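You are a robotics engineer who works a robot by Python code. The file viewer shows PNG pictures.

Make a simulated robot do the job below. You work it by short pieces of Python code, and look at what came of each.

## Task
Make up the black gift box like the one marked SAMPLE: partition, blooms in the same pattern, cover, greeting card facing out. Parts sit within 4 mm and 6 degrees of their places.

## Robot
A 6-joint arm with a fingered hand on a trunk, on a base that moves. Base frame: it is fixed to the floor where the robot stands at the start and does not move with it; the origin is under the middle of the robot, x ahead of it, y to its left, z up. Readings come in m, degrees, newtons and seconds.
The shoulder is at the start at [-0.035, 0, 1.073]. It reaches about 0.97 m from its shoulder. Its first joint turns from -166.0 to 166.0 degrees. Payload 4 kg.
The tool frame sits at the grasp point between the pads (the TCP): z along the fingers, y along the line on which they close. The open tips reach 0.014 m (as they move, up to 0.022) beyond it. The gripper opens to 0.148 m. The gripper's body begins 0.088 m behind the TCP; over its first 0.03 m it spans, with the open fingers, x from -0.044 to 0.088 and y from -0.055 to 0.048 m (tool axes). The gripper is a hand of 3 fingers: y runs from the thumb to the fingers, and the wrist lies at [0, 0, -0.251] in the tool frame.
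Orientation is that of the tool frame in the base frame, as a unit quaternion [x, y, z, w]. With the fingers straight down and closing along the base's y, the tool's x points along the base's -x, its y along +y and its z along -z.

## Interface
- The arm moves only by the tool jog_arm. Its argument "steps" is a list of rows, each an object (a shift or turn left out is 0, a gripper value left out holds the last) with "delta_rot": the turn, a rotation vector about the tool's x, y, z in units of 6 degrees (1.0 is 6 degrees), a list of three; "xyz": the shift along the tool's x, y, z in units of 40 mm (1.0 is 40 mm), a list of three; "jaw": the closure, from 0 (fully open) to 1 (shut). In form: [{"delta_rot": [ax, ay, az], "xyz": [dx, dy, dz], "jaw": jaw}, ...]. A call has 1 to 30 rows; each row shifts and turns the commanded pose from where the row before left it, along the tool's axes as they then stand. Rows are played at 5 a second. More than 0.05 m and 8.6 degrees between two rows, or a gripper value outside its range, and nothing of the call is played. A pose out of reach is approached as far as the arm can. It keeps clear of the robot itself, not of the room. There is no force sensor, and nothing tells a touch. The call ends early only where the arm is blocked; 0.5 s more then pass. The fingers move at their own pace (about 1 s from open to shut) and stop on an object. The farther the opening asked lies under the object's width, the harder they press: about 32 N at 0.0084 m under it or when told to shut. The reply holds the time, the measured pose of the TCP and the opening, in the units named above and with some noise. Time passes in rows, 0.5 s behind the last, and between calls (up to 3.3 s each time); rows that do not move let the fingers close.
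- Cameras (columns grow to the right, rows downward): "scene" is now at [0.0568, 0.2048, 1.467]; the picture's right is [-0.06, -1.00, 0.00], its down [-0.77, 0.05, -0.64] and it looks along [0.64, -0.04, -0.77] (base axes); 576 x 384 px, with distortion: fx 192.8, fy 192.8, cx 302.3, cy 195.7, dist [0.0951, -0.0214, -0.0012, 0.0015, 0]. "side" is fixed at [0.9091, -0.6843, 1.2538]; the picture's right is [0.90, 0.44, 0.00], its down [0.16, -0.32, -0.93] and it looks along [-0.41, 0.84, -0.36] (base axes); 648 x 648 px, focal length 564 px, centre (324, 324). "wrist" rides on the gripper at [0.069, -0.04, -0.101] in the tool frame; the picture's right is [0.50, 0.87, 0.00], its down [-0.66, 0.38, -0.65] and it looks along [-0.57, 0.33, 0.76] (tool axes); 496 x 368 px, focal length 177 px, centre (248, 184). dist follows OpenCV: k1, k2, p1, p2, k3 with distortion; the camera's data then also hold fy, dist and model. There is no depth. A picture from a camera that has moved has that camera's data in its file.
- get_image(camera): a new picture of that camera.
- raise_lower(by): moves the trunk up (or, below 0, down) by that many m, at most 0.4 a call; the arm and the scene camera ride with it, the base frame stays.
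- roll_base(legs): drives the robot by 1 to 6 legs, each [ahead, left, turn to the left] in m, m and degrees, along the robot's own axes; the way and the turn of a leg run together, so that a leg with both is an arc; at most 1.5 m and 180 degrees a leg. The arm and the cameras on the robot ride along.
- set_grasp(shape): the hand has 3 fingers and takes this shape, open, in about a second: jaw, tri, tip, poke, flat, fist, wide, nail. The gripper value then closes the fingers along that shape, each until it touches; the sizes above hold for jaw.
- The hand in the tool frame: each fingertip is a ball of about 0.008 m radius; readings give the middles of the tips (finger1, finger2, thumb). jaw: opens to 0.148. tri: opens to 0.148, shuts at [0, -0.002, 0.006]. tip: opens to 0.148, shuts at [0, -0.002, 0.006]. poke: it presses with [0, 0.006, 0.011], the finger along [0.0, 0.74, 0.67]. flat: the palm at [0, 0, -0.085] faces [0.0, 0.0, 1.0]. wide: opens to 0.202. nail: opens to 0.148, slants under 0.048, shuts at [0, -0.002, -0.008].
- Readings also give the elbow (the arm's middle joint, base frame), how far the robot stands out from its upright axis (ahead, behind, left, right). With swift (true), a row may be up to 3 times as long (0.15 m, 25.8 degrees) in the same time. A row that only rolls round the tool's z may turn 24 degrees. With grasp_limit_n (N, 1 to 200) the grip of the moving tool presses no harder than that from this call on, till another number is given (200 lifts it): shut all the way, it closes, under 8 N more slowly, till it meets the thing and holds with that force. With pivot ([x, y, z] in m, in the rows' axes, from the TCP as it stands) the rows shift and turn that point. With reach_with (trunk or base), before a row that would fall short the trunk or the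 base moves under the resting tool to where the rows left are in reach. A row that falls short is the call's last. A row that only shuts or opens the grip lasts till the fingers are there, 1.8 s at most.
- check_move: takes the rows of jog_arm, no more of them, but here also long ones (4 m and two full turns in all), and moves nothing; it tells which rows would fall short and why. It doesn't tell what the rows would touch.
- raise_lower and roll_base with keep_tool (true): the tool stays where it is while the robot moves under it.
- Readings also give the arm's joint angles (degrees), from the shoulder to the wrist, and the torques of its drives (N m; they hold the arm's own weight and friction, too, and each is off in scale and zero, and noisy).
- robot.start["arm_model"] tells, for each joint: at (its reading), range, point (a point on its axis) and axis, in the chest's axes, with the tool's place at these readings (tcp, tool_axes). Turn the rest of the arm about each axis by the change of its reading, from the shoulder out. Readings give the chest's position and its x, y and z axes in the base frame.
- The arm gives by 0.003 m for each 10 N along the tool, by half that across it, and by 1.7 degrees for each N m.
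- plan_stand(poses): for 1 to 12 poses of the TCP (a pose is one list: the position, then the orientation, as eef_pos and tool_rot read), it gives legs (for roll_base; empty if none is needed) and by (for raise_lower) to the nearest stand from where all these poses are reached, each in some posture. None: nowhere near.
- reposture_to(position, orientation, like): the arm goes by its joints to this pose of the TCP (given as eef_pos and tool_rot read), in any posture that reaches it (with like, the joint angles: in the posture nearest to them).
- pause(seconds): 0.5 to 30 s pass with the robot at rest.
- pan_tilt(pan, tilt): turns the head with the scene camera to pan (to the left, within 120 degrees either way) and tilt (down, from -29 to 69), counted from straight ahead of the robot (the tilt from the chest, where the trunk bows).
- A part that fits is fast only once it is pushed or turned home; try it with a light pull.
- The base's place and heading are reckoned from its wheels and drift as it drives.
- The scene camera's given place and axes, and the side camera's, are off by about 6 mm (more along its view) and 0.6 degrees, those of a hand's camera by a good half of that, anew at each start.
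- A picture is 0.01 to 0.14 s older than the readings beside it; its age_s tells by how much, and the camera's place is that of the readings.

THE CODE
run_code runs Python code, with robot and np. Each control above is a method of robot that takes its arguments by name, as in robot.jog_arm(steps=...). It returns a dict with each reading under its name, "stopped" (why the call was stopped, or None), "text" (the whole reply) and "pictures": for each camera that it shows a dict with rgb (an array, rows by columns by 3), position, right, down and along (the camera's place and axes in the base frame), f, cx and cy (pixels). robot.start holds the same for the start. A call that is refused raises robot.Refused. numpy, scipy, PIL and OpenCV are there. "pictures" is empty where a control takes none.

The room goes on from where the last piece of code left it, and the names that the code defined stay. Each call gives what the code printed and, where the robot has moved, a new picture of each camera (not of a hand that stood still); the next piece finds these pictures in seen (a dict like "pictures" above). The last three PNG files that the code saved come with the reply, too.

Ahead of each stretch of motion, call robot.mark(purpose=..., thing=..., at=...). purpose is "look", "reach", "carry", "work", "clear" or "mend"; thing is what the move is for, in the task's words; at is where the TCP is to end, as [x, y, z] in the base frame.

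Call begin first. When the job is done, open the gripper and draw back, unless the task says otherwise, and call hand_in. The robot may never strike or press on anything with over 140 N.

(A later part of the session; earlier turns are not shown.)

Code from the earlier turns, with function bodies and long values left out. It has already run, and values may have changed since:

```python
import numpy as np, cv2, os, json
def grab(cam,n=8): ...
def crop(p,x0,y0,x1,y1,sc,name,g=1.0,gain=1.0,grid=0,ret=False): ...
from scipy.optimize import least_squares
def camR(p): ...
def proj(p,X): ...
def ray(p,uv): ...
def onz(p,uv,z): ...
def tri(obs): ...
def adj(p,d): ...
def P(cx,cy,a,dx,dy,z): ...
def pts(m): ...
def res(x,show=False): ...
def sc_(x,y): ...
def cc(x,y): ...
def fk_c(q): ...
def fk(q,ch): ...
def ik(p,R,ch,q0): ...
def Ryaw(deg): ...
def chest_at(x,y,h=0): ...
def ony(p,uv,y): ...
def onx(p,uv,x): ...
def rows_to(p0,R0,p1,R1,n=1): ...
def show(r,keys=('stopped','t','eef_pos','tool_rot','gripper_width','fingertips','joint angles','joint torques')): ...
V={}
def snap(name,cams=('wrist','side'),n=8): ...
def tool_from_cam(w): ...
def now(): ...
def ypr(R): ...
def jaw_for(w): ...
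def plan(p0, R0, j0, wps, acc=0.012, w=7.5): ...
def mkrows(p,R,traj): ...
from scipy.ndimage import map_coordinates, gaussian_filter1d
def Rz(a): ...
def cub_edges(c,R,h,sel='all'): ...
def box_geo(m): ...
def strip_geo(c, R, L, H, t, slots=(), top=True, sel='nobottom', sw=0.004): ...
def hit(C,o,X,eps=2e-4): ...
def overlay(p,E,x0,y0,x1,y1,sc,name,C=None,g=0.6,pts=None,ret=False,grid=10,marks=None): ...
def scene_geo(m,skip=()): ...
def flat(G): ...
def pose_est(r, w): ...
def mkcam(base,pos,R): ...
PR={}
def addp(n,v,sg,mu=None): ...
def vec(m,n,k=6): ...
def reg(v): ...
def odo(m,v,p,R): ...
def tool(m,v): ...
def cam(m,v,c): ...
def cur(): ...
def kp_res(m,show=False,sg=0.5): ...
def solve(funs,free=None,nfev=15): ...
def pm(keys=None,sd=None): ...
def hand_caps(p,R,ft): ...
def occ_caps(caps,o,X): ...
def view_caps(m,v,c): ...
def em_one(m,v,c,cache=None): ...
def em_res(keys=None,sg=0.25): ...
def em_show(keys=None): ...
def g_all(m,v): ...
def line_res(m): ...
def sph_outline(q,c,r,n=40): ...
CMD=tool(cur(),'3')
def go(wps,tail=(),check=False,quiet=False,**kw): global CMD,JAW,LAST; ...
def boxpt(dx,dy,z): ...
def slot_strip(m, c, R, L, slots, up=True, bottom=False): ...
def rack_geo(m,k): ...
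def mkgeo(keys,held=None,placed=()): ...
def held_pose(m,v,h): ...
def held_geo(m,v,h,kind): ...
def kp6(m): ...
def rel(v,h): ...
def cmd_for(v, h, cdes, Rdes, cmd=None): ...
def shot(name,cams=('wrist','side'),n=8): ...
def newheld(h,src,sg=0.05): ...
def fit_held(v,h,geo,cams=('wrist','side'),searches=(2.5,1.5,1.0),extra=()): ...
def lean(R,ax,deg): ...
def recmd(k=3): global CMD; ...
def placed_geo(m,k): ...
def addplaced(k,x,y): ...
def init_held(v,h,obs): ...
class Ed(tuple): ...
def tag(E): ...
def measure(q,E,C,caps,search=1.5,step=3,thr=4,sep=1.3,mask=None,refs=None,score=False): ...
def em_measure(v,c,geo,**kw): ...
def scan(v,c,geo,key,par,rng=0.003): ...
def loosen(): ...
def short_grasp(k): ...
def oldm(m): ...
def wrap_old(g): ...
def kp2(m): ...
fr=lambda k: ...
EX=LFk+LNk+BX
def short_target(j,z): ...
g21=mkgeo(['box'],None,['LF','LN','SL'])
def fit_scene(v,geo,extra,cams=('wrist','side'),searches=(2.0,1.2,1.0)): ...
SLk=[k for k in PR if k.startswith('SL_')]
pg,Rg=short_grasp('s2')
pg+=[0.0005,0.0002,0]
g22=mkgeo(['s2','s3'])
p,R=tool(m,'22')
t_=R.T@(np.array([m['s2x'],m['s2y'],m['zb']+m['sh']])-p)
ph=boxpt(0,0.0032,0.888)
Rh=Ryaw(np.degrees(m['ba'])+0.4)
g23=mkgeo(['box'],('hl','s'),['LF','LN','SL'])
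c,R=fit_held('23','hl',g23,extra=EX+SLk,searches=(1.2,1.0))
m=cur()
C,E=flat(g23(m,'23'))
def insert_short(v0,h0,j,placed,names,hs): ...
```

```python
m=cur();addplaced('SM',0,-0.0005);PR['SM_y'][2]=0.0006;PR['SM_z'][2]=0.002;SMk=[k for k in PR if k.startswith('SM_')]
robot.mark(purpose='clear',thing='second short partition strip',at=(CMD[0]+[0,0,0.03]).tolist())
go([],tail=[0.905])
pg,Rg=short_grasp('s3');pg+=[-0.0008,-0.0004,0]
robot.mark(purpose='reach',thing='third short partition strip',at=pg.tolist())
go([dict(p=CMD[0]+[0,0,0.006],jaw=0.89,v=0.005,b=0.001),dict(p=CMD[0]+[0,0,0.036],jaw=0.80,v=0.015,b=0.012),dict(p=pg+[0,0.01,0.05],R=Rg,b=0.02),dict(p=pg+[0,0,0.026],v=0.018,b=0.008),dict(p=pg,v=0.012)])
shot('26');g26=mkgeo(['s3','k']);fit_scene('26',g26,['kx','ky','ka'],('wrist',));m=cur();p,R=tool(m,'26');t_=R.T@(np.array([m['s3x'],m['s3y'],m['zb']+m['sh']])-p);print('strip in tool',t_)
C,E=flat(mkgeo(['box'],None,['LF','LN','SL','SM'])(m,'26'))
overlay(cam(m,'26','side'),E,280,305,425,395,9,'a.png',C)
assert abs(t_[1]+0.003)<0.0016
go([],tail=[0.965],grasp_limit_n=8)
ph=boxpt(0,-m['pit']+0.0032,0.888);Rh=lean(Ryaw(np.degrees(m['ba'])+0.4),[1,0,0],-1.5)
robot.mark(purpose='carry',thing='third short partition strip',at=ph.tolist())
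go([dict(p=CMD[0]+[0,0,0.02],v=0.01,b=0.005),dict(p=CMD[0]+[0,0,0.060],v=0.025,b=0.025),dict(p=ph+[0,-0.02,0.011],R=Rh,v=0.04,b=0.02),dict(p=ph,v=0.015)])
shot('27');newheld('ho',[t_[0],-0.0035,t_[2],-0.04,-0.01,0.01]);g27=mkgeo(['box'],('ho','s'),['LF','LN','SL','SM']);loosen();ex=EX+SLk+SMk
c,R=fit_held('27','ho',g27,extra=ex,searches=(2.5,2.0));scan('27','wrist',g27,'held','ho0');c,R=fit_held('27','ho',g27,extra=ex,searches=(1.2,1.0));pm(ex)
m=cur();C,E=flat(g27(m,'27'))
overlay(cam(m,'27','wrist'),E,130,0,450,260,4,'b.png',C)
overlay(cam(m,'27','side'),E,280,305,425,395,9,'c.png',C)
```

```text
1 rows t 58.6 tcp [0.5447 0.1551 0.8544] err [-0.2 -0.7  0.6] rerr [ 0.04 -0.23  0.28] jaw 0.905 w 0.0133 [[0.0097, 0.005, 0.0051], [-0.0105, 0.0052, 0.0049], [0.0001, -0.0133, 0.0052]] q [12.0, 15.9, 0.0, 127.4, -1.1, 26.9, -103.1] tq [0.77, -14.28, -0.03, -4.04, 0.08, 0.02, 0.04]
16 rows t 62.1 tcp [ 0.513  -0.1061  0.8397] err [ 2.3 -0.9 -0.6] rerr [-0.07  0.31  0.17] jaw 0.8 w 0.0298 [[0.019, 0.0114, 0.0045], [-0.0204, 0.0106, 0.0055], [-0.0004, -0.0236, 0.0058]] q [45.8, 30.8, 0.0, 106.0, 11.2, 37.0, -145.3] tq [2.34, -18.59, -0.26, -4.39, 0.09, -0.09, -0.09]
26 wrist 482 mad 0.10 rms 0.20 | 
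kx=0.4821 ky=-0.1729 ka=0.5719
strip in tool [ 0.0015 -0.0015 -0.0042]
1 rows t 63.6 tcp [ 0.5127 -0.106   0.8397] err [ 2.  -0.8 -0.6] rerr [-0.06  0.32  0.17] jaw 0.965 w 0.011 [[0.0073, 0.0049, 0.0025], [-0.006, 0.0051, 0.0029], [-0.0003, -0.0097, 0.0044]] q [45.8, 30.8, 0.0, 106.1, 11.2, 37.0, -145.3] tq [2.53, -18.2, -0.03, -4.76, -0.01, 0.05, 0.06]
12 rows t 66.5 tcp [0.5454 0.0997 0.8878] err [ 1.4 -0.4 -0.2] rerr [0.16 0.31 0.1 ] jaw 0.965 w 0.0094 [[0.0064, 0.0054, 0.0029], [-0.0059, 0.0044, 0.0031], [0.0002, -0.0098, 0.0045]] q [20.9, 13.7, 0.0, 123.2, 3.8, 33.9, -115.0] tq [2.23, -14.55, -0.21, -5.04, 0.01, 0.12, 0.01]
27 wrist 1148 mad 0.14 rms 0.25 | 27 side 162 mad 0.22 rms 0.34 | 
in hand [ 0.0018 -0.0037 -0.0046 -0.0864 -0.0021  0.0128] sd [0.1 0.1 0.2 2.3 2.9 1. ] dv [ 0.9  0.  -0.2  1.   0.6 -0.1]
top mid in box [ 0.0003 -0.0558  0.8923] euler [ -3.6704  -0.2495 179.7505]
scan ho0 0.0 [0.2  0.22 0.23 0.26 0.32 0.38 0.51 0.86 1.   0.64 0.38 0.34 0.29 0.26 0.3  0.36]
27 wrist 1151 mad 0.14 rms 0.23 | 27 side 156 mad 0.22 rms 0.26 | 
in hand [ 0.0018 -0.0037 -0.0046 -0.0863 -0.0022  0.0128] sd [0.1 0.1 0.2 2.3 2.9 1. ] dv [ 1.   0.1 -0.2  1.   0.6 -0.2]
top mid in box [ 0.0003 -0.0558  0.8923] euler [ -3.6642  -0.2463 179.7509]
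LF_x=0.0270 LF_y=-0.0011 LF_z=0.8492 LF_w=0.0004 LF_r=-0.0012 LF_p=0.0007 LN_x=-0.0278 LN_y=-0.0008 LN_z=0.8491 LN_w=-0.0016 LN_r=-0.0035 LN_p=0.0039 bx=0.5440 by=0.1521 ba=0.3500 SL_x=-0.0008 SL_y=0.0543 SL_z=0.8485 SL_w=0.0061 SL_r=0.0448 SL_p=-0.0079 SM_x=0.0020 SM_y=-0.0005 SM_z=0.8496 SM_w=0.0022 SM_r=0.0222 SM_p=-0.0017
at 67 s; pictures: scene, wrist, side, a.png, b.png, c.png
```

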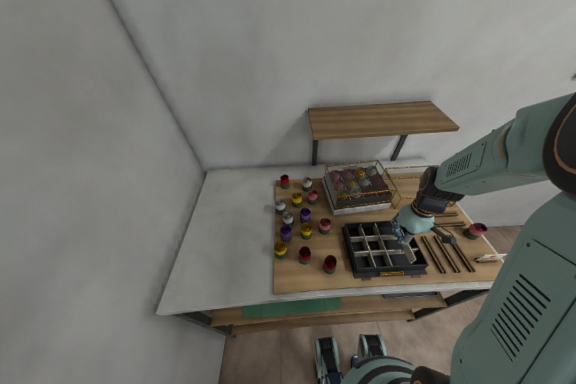

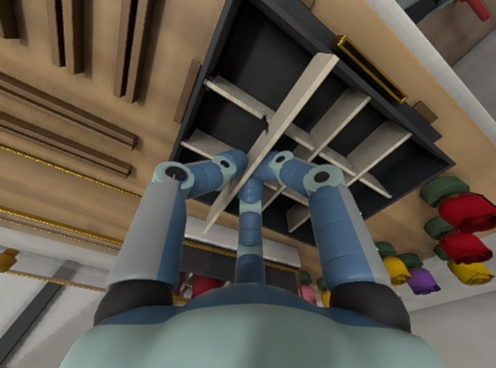

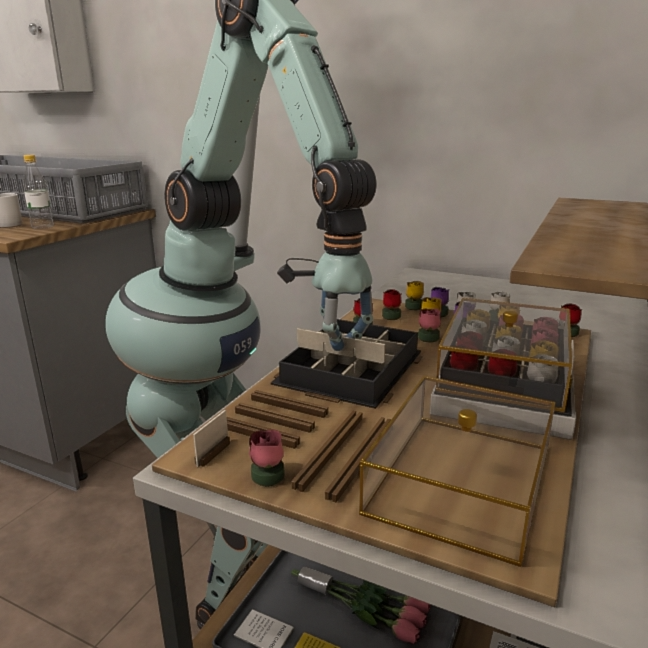

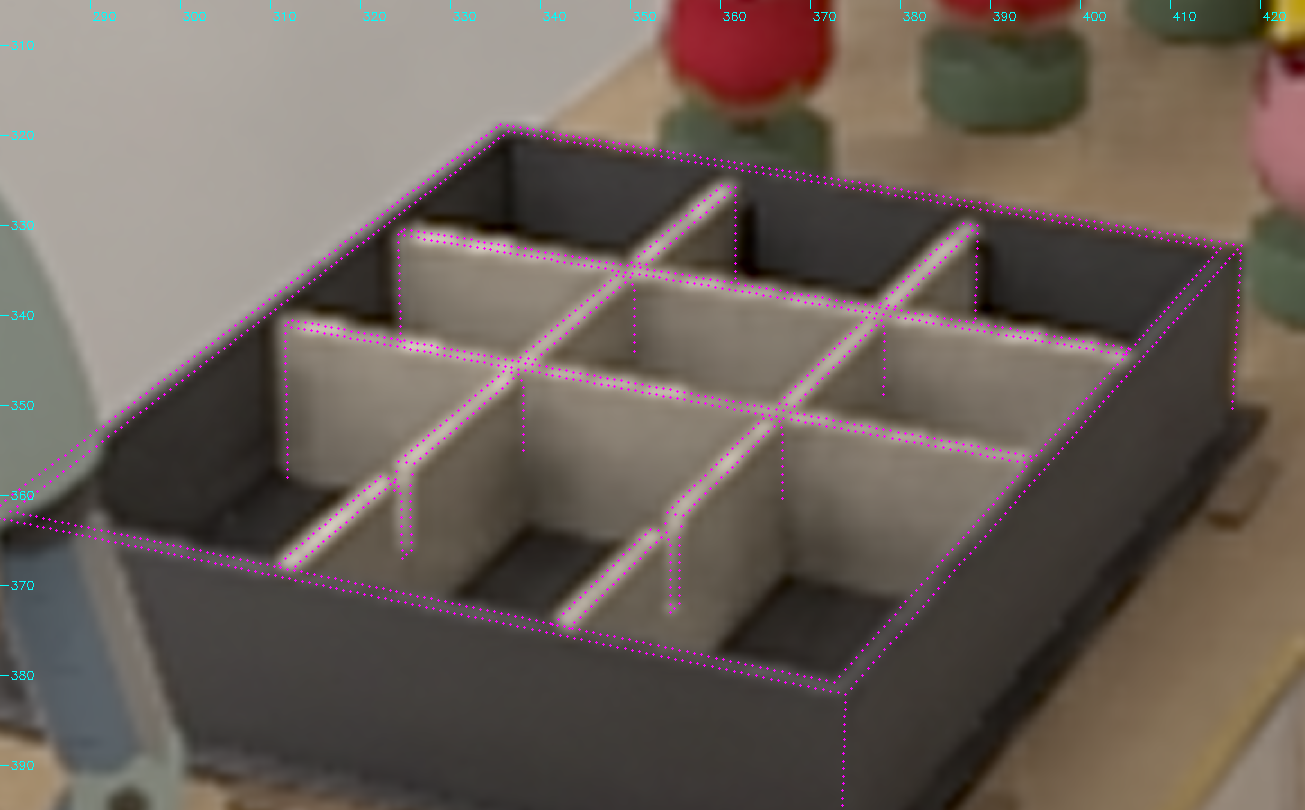

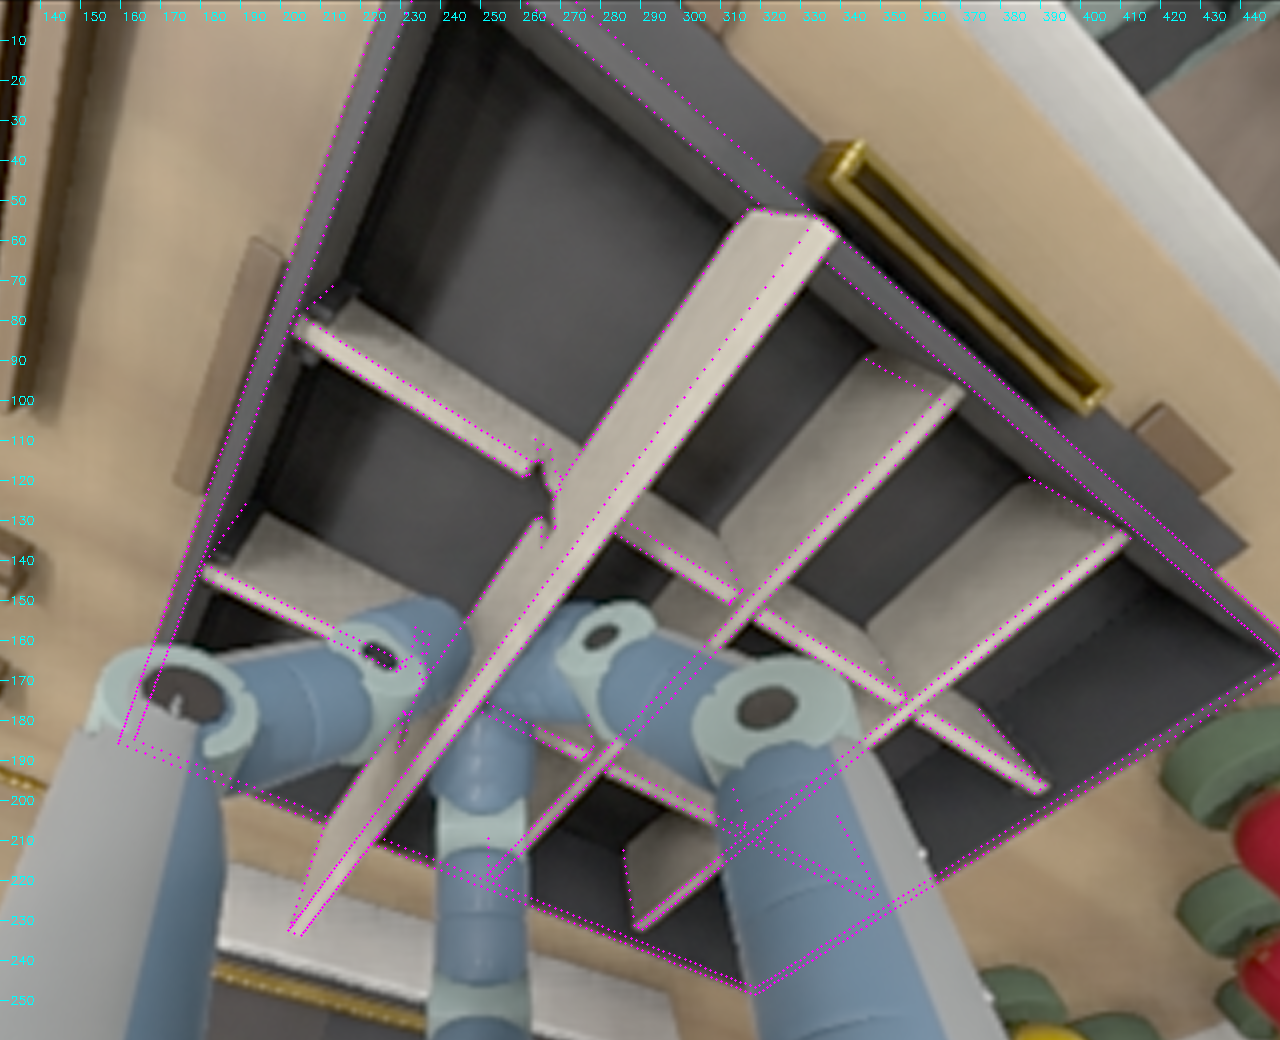

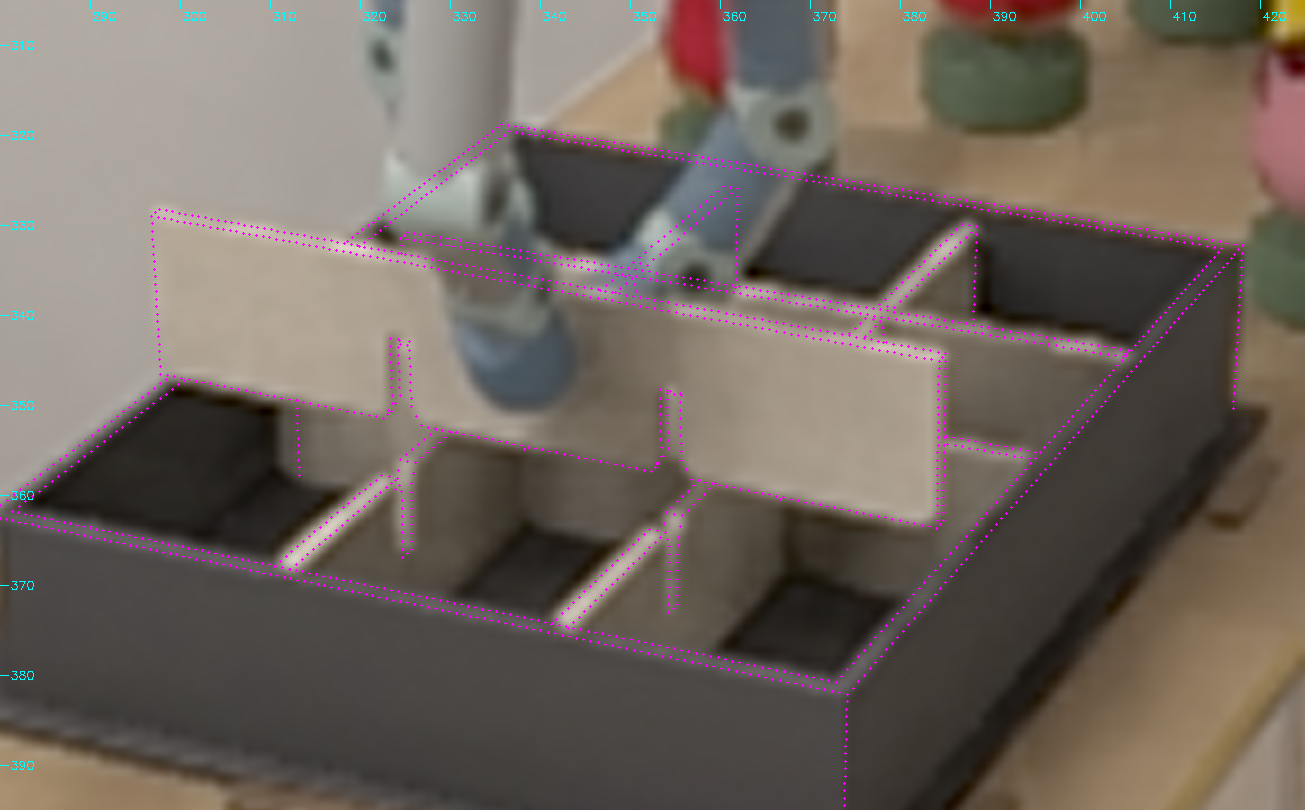

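```python
PR['LF_y']=[-0.0004,-0.0004,0.0002];PR['SM_x']=[-0.0006,-0.0006,0.0004]
robot.mark(purpose='carry',thing='third short partition strip',at=boxpt(0.002,-0.051,0.854).tolist())
insert_short('27','ho',-1,['LF','LN','SL','SM'],['28','29'],['hp','hq'])
```

```text
5 rows t 67.8 tcp [0.5445 0.0996 0.8665] err [ 1.1 -0.5  1.5] rerr [ 0.15 -0.2   0.39] jaw 0.965 w 0.0095 [[0.0064, 0.0054, 0.0029], [-0.0059, 0.0044, 0.0031], [0.0002, -0.0098, 0.0045]] q [18.7, 15.4, 0.0, 125.7, -3.1, 27.6, -107.7] tq [0.71, -14.32, 0.02, -3.89, -0.04, -0.15, -0.03]
28 wrist 1275 mad 0.13 rms 0.26 | 28 side 157 mad 0.20 rms 0.26 | 
in hand [ 0.0019 -0.0037 -0.0045 -0.0878 -0.005   0.0144] sd [0.1 0.1 0.2 2.2 2.4 0.9] dv [ 0.3  0.2 -0.3  0.4  1.6 -0.3]
top mid in box [-0.0013 -0.0554  0.871 ] euler [  -0.0386    0.6212 -179.5098]
target [-0.0002 -0.0557  0.    ]
5 rows t 69.3 tcp [0.546  0.0997 0.8517] err [ 1.5 -0.1 -0.2] rerr [ 0.27 -0.3   0.05] jaw 0.965 w 0.0095 [[0.0064, 0.0054, 0.0029], [-0.0059, 0.0044, 0.0031], [0.0002, -0.0098, 0.0045]] q [18.4, 17.7, 0.0, 125.2, -3.7, 26.4, -106.3] tq [1.96, -14.72, -0.39, -4.32, 0.0, -0.02, -0.09]
29 wrist 1302 mad 0.14 rms 0.26 | 29 side 146 mad 0.23 rms 0.31 | 
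in hand [ 0.002  -0.0037 -0.0047 -0.0908 -0.0103  0.0151] sd [0.1 0.2 0.4 2.6 4.3 1.2] dv [ 0.2 -0.4  0.3  0.3  1.2  0.8]
top mid in box [ 0.0001 -0.0556  0.857 ] euler [ -0.2888   0.4279 179.9537]
LF_x=0.0275 LF_y=-0.0008 LF_z=0.8491 LF_w=0.0029 LF_r=0.0008 LF_p=0.0020 LN_x=-0.0273 LN_y=-0.0010 LN_z=0.8490 LN_w=0.0004 LN_r=0.0041 LN_p=-0.0008 bx=0.5438 by=0.1516 ba=0.3311 SL_x=-0.0008 SL_y=0.0540 SL_z=0.8486 SL_w=0.0011 SL_r=0.0478 SL_p=-0.0047 SM_x=-0.0006 SM_y=-0.0010 SM_z=0.8498 SM_w=0.0052 SM_r=0.0132 SM_p=0.0037
at 69 s; pictures: scene, wrist, side, b.png, c.png
```

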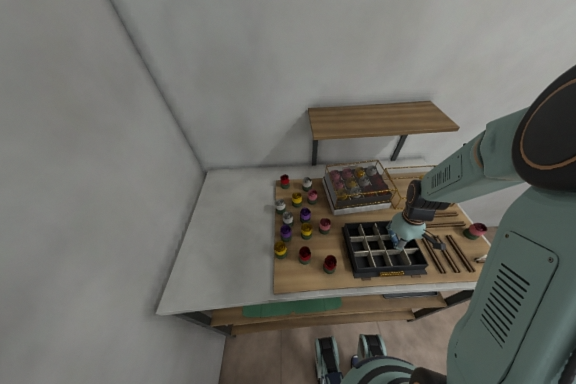

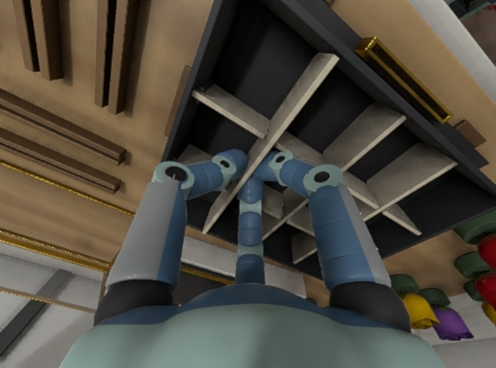

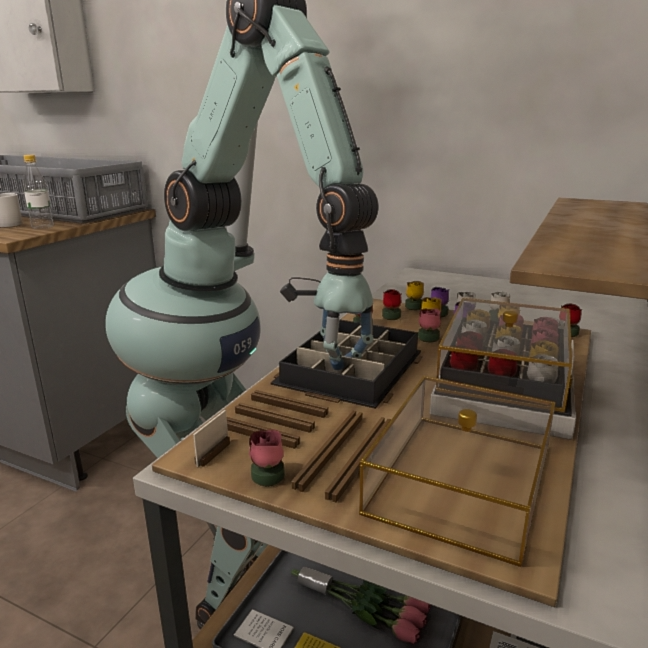

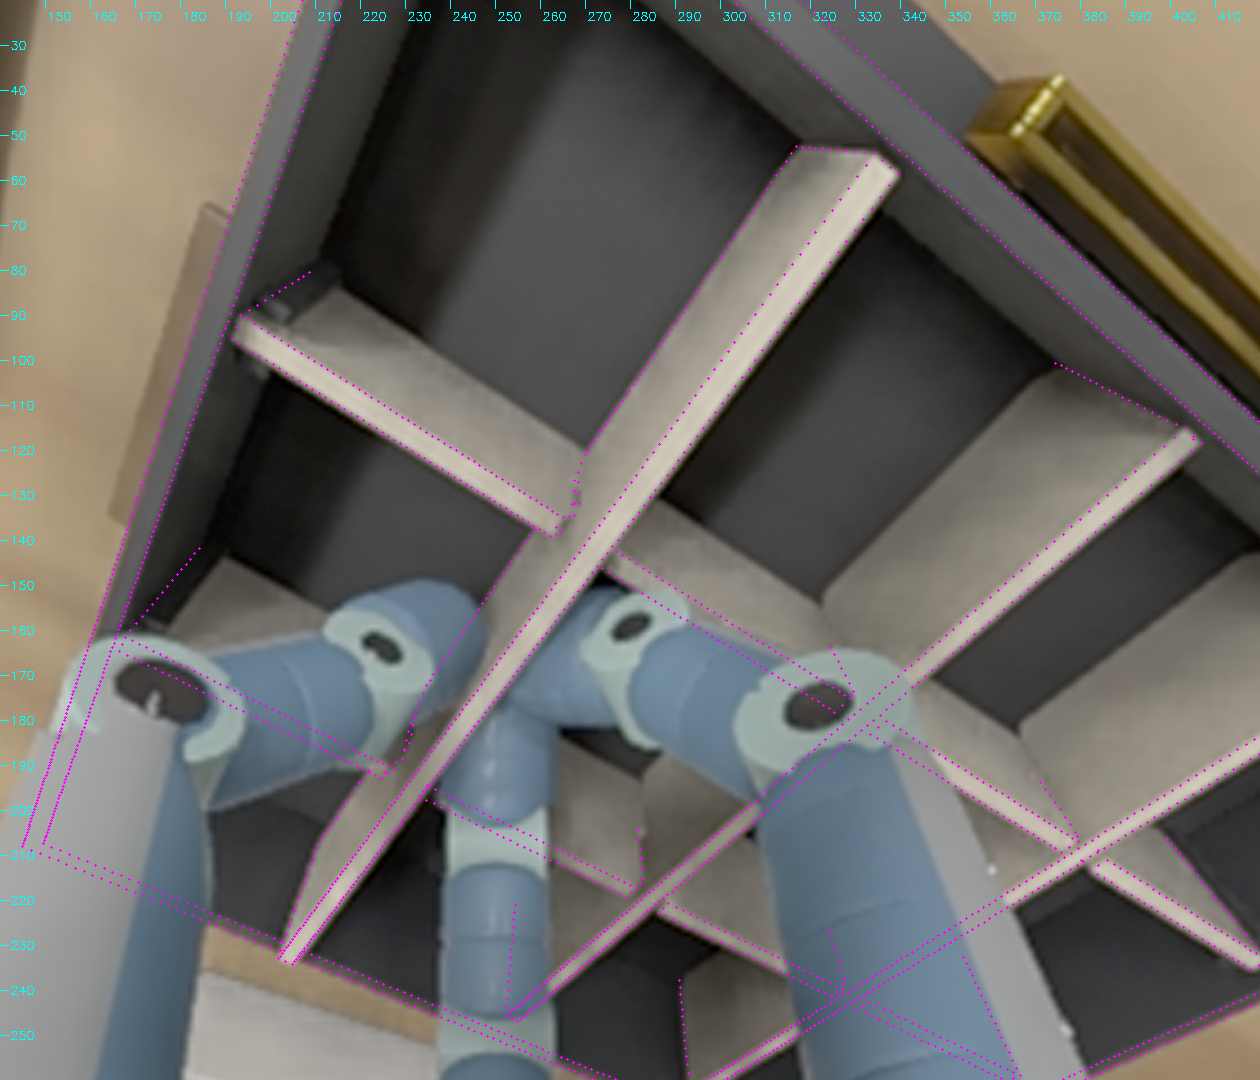

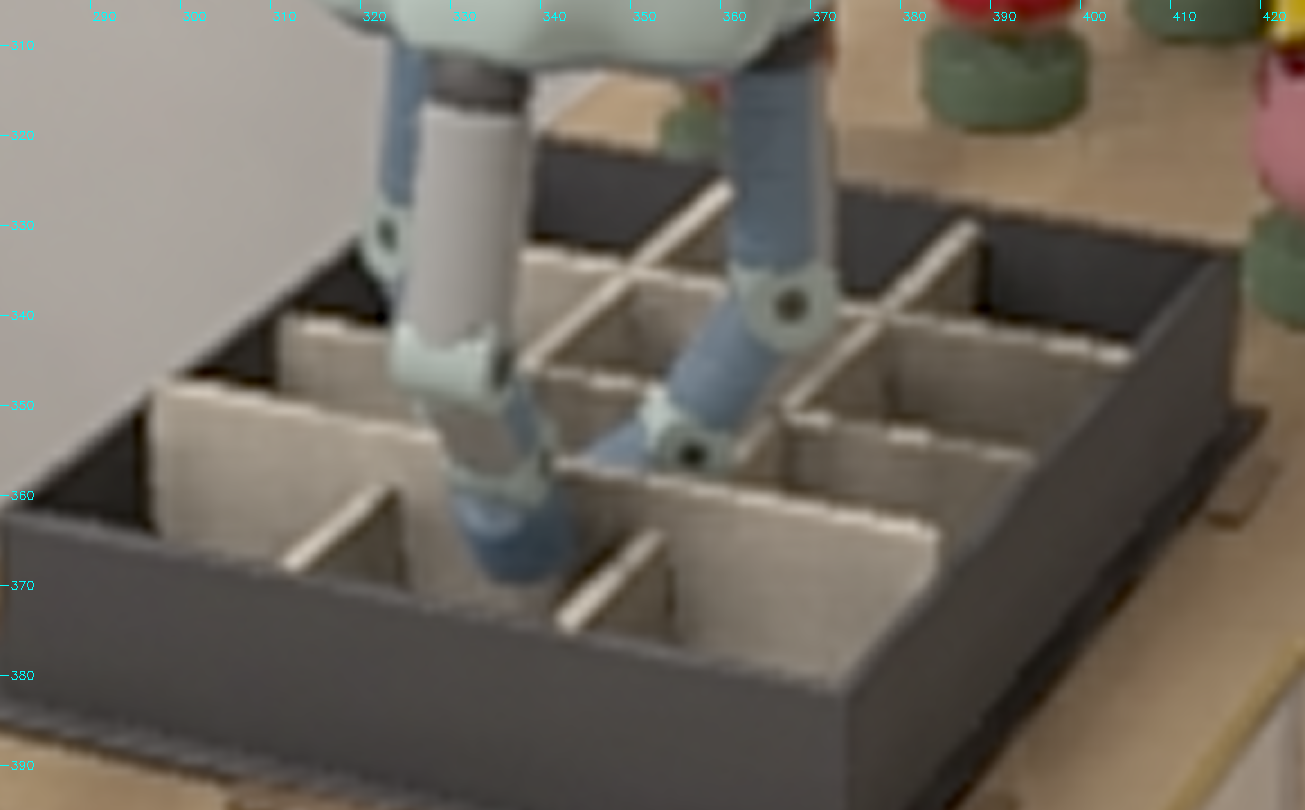

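```python
m=cur();zb=m['zb']
PROF_B=[(0.0,0.0195),(0.001,0.0205),(0.0145,0.0205),(0.016,0.019)]
PROF_H=[(0.019,0.008),(0.023,0.0145),(0.028,0.019),(0.035,0.0212),(0.044,0.0208),(0.054,0.0195)]
def hull(q,c,prof,R=np.eye(3)):
    t=np.linspace(0,2*np.pi,48,endpoint=False);X=np.concatenate([np.c_[r*np.cos(t),r*np.sin(t),np.full(48,z)] for z,r in prof])@R.T+c
    u=proj(q,X);i=cv2.convexHull(u.astype(np.float32),returnPoints=False)[:,0];return u[i],X[i]
def dens(u,st=1.0):
    u=np.r_[u,u[:1]];s_=np.r_[0,np.cumsum(np.linalg.norm(np.diff(u,axis=0),axis=1))];t=np.arange(0,s_[-1],st);return np.c_[np.interp(t,s_,u[:,0]),np.interp(t,s_,u[:,1])]
def bl_out(q,c,st=1.0,R=np.eye(3)): return np.r_[dens(hull(q,c,PROF_B,R)[0],st),dens(hull(q,c,PROF_H,R)[0],st)]
qs=cam(m,'0','side');q11=cam(m,'11','wrist');q0=cam(m,'0','wrist');qc=cam(m,'1','scene')
print(tri([(qs,(266.6,452)),(q0,(75.5,76.5))]))
c=np.array([0.5757,-0.1845,zb])
overlay(qs,[],235,420,300,495,14,'a.png',pts=bl_out(qs,c),g=0.7,marks=[c+[0,0,h] for h in(0,.01,.02,.03,.04,.05,.06)])
overlay(q11,[],15,155,155,275,8,'b.png',pts=bl_out(q11,c,2),g=0.6)
overlay(q0,[],45,50,115,100,16,'c.png',pts=bl_out(q0,c),g=0.7)
```

```text
(array([ 0.5767, -0.1863,  0.849 ]), [array([-0.2,  0. ]), array([0. , 0.2])])
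at 69 s; pictures: a.png, b.png, c.png
```

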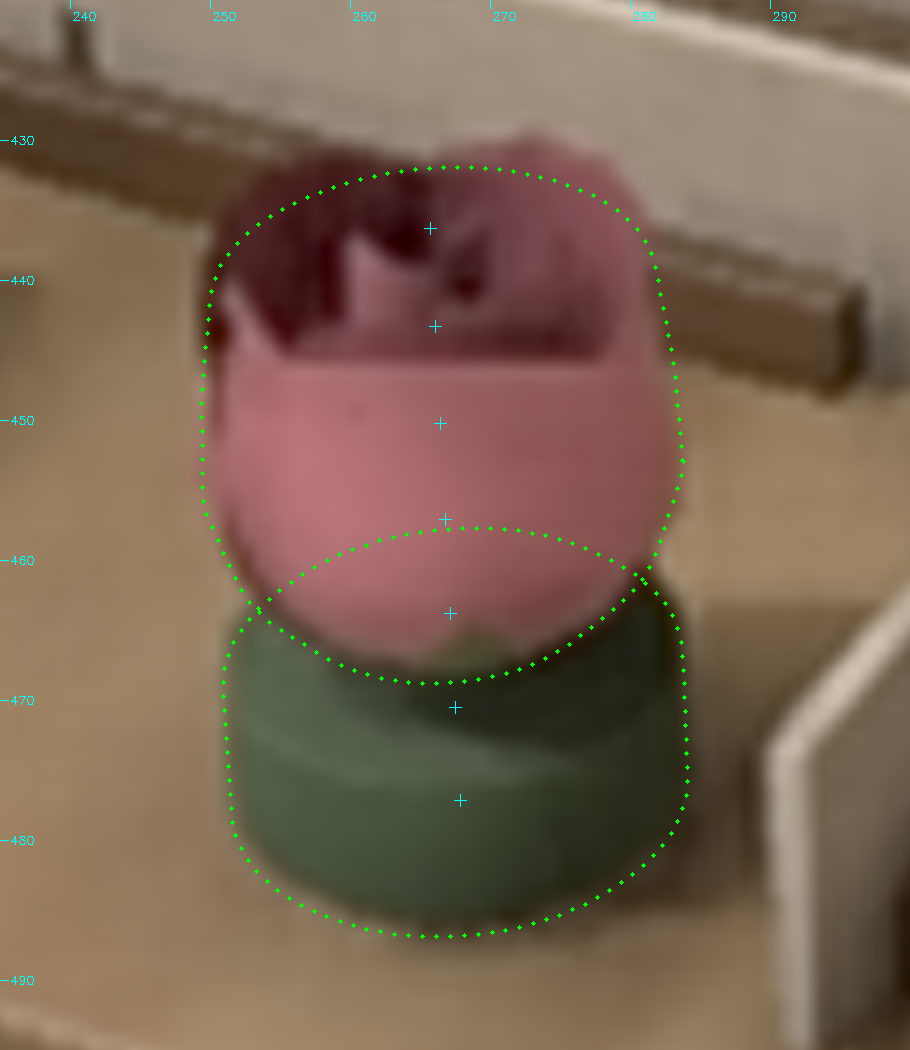

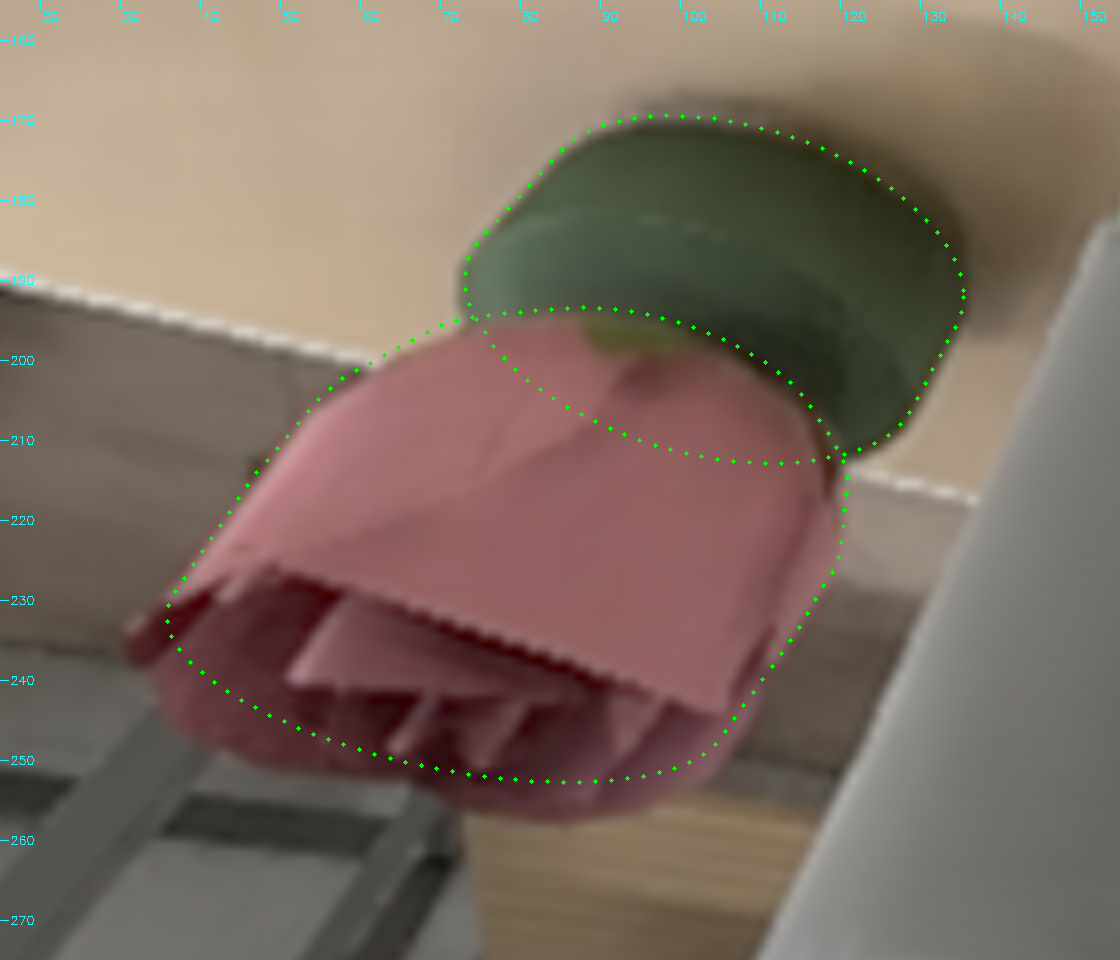

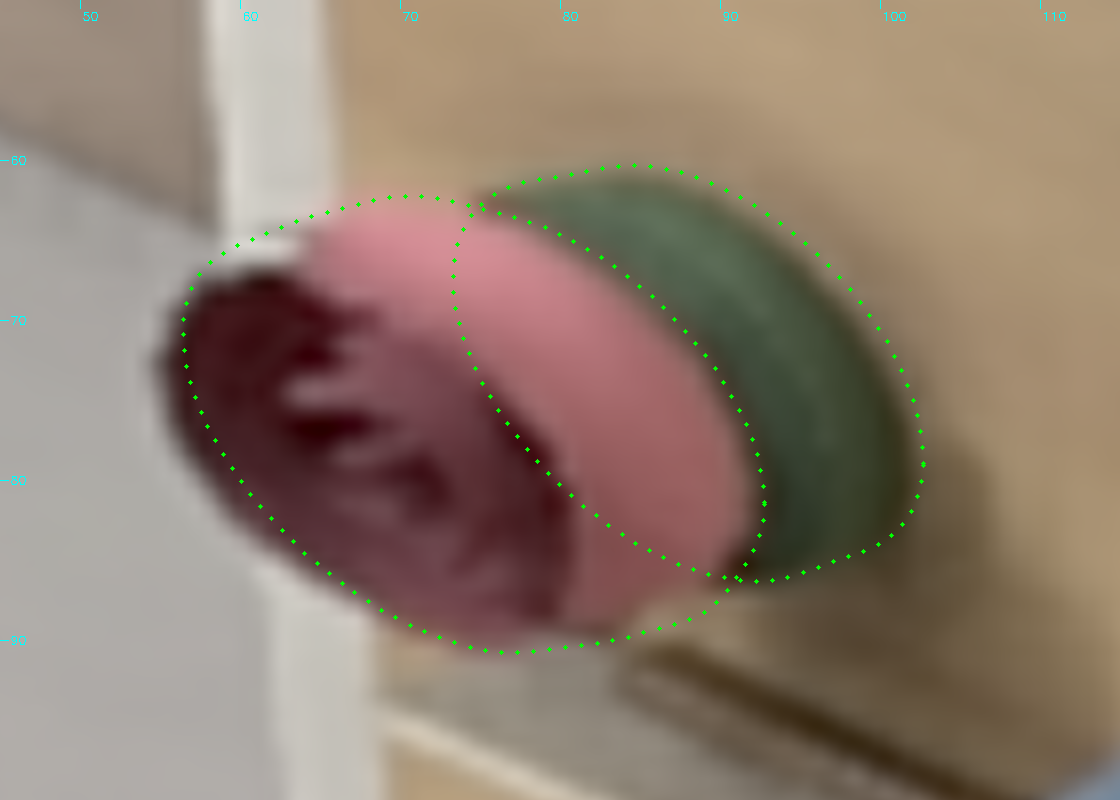

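```python
PROF_B=[(0.001,0.0195),(0.002,0.0204),(0.015,0.0204),(0.0165,0.019)]
PROF_H=[(0.0205,0.008),(0.0245,0.0145),(0.0295,0.0185),(0.036,0.0207),(0.045,0.0203),(0.057,0.019)]
def bl_samples(q,c,others,caps,cubs=()):
    out=[];hb,Xb=hull(q,c,PROF_B);hh,Xh=hull(q,c,PROF_H);H,W=q['rgb'].shape[:2]
    oh=[hull(q,o,PROF_B+PROF_H)[0].astype(np.float32) for o in others if np.linalg.norm(o-q['position'])<np.linalg.norm(c-q['position']) and (o-q['position'])@q['along']>0.04]
    for u,X,isb in((hb,Xb,1),(hh,Xh,0)):
        cen=u.mean(0);u=np.r_[u,u[:1]];X=np.r_[X,X[:1]];s_=np.r_[0,np.cumsum(np.linalg.norm(np.diff(u,axis=0),axis=1))];t=np.linspace(0,s_[-1],40,endpoint=False)
        f=lambda A,t:np.array([np.interp(t%s_[-1],s_,A[:,k]) for k in range(A.shape[1])]).T
        U=f(u,t);XX=f(X,t);T=f(u,t+s_[-1]/60)-f(u,t-s_[-1]/60);N=np.c_[T[:,1],-T[:,0]];N/=np.linalg.norm(N,axis=1)[:,None]
        ok=~occ_caps(caps,q['position'],XX)&(U.min(1)>6)&(U[:,0]<W-6)&(U[:,1]<(H-6 if q['f']>180 else 280))&~hit(cubs,q['position'],XX)
        for k in np.where(ok)[0]:
            pt=(float(U[k,0]),float(U[k,1]))
            if isb and cv2.pointPolygonTest(hh.astype(np.float32),pt,True)>-1.0: continue
            if any(cv2.pointPolygonTest(o,pt,True)>-1.0 for o in oh): continue
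            out.append((XX[k]-c,U[k],N[k],1.0 if isb else(0.4 if XX[k,2]-c[2]>0.05 else 0.7)))
    return out
def fit_bloom(c,views,others,searches=(0.005,0.003,0.002),cubs=()):
    c=np.array(c,float)
    for sr in searches:
        obs=[]
        for q,caps in views:
            dep=(c+[0,0,.03]-q['position'])@q['along']
            if dep<0.05: continue
            sp=max(1.0,sr*q['f']/dep);ss=np.arange(-sp-1,sp+1.01,0.25)
            for dX,U,N,w in bl_samples(q,c,others,caps,cubs):
                g=U+ss[:,None]*N-0.5;pr=np.stack([map_coordinates(q['rgb'][...,k],[g[:,1],g[:,0]],order=1,mode='nearest') for k in range(3)],1)
                gv=gaussian_filter1d(pr,2,axis=0,order=1,mode='nearest')*4;gr=np.linalg.norm(gv,axis=1)+2*np.linalg.norm(gv-gv.mean(1,keepdims=True),axis=1)
                pk=[j for j in range(1,len(ss)-1) if gr[j]>gr[j-1] and gr[j]>=gr[j+1] and abs(ss[j])<=sp and gr[j]>8]
                if not pk: continue
                j=max(pk,key=lambda j:gr[j]*np.exp(-ss[j]**2/(2*(0.7*sp)**2)));obs.append((q,dX,U+ss[j]*N,N,w/np.hypot(0.4,0.001*q['f']/dep)))
        G=[[o for o in obs if o[0] is q] for q,_ in views];G=[(g[0][0],*[np.array([o[k] for o in g]) for k in(1,2,3,4)]) for g in G if g]
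        def f(x): return np.concatenate([((proj(q,np.r_[x*1e-3,c[2]]+dX)-U)*N).sum(1)*w for q,dX,U,N,w in G])
        so=least_squares(f,c[:2]*1e3,loss='cauchy');c[:2]=so.x*1e-3
    return c,len(obs),float(np.median(abs(so.fun)))
m=cur();qc=cam(m,'1','scene');q1=cam(m,'1','wrist')
w1={'R2':(333.5,43),'Y1':(354,87),'V1':(320.5,112),'Y2':(290,93),'P1':(252.8,80),'W1':(298,135),'V2':(268.3,124),'W2':(290,162.5),'Y3':(259,159),'P2':(232,151),'W3':(224.5,175),'R3':(252.7,195.5)}
BP={k:np.r_[onz(q1,uv,zb+0.043)[:2],zb] for k,uv in w1.items()}
BP['R1']=np.r_[onz(qc,(330.3,262),zb+0.043)[:2],zb];BP['P3']=c
vs=[(cam(m,v,cn),view_caps(m,v,cn)) for v,cn in[('1','wrist'),('0','wrist'),('2','wrist'),('0','side'),('1','scene'),('18','wrist'),('23','wrist'),('11','wrist'),('3','wrist')]]
cubs=[(np.array([0.7987,0.1825,0.866]),Rz(np.radians(5.4)),np.array([0.092,0.12,0.057]))]+box_geo(m)[0]
for k in BP:
    vv=[x for i,x in enumerate(vs) if (i in(1,3,4,7) if k=='P3' else i<7)]
    c_,n,e=fit_bloom(BP[k],vv,[BP[j] for j in BP if j!=k],cubs=cubs);print(k,c_,np.round((c_-BP[k])*1000,1),n,round(e,2));BP[k]=c_
allo=lambda q,st:np.concatenate([bl_out(q,c,st) for k,c in BP.items() if k!='P3'])
overlay(q1,[],205,15,380,215,6,'a.png',pts=allo(q1,2),g=0.7)
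q=cam(m,'18','wrist');overlay(q,[],260,110,460,300,6,'b.png',pts=allo(q,2),g=0.7)
```

```text
R2 [0.5188 0.4252 0.8103] [0.7 0.  0. ] 318 0.38
Y1 [0.5441 0.5072 0.8103] [-0.1  1.3  0. ] 248 0.36
V1 [0.6073 0.4872 0.8103] [-0.2  1.7  0. ] 222 0.37
Y2 [0.6109 0.4112 0.8103] [0.5 0.1 0. ] 208 0.33
P1 [0.6278 0.3408 0.8103] [1.2 0.6 0. ] 313 0.34
W1 [0.6674 0.4786 0.8103] [-0.2 -0.1  0. ] 177 0.32
V2 [0.6797 0.4097 0.8103] [0.2 0.4 0. ] 183 0.27
W2 [0.733  0.5087 0.8103] [0.6 0.1 0. ] 181 0.3
Y3 [0.7633 0.4387 0.8103] [1.6 0.6 0. ] 223 0.41
P2 [0.7741 0.3722 0.8103] [-0.4 -0.1  0. ] 242 0.36
W3 [0.8505 0.3879 0.8103] [3.4 1.  0. ] 139 0.4
R3 [0.8746 0.4883 0.8103] [0.5 0.7 0. ] 230 0.47
R1 [0.4832 0.346  0.8103] [-3.6  2.1  0. ] 300 0.34
P3 [ 0.576  -0.1845  0.8103] [0.3 0.  0. ] 198 0.37
at 69 s; pictures: a.png, b.png
```

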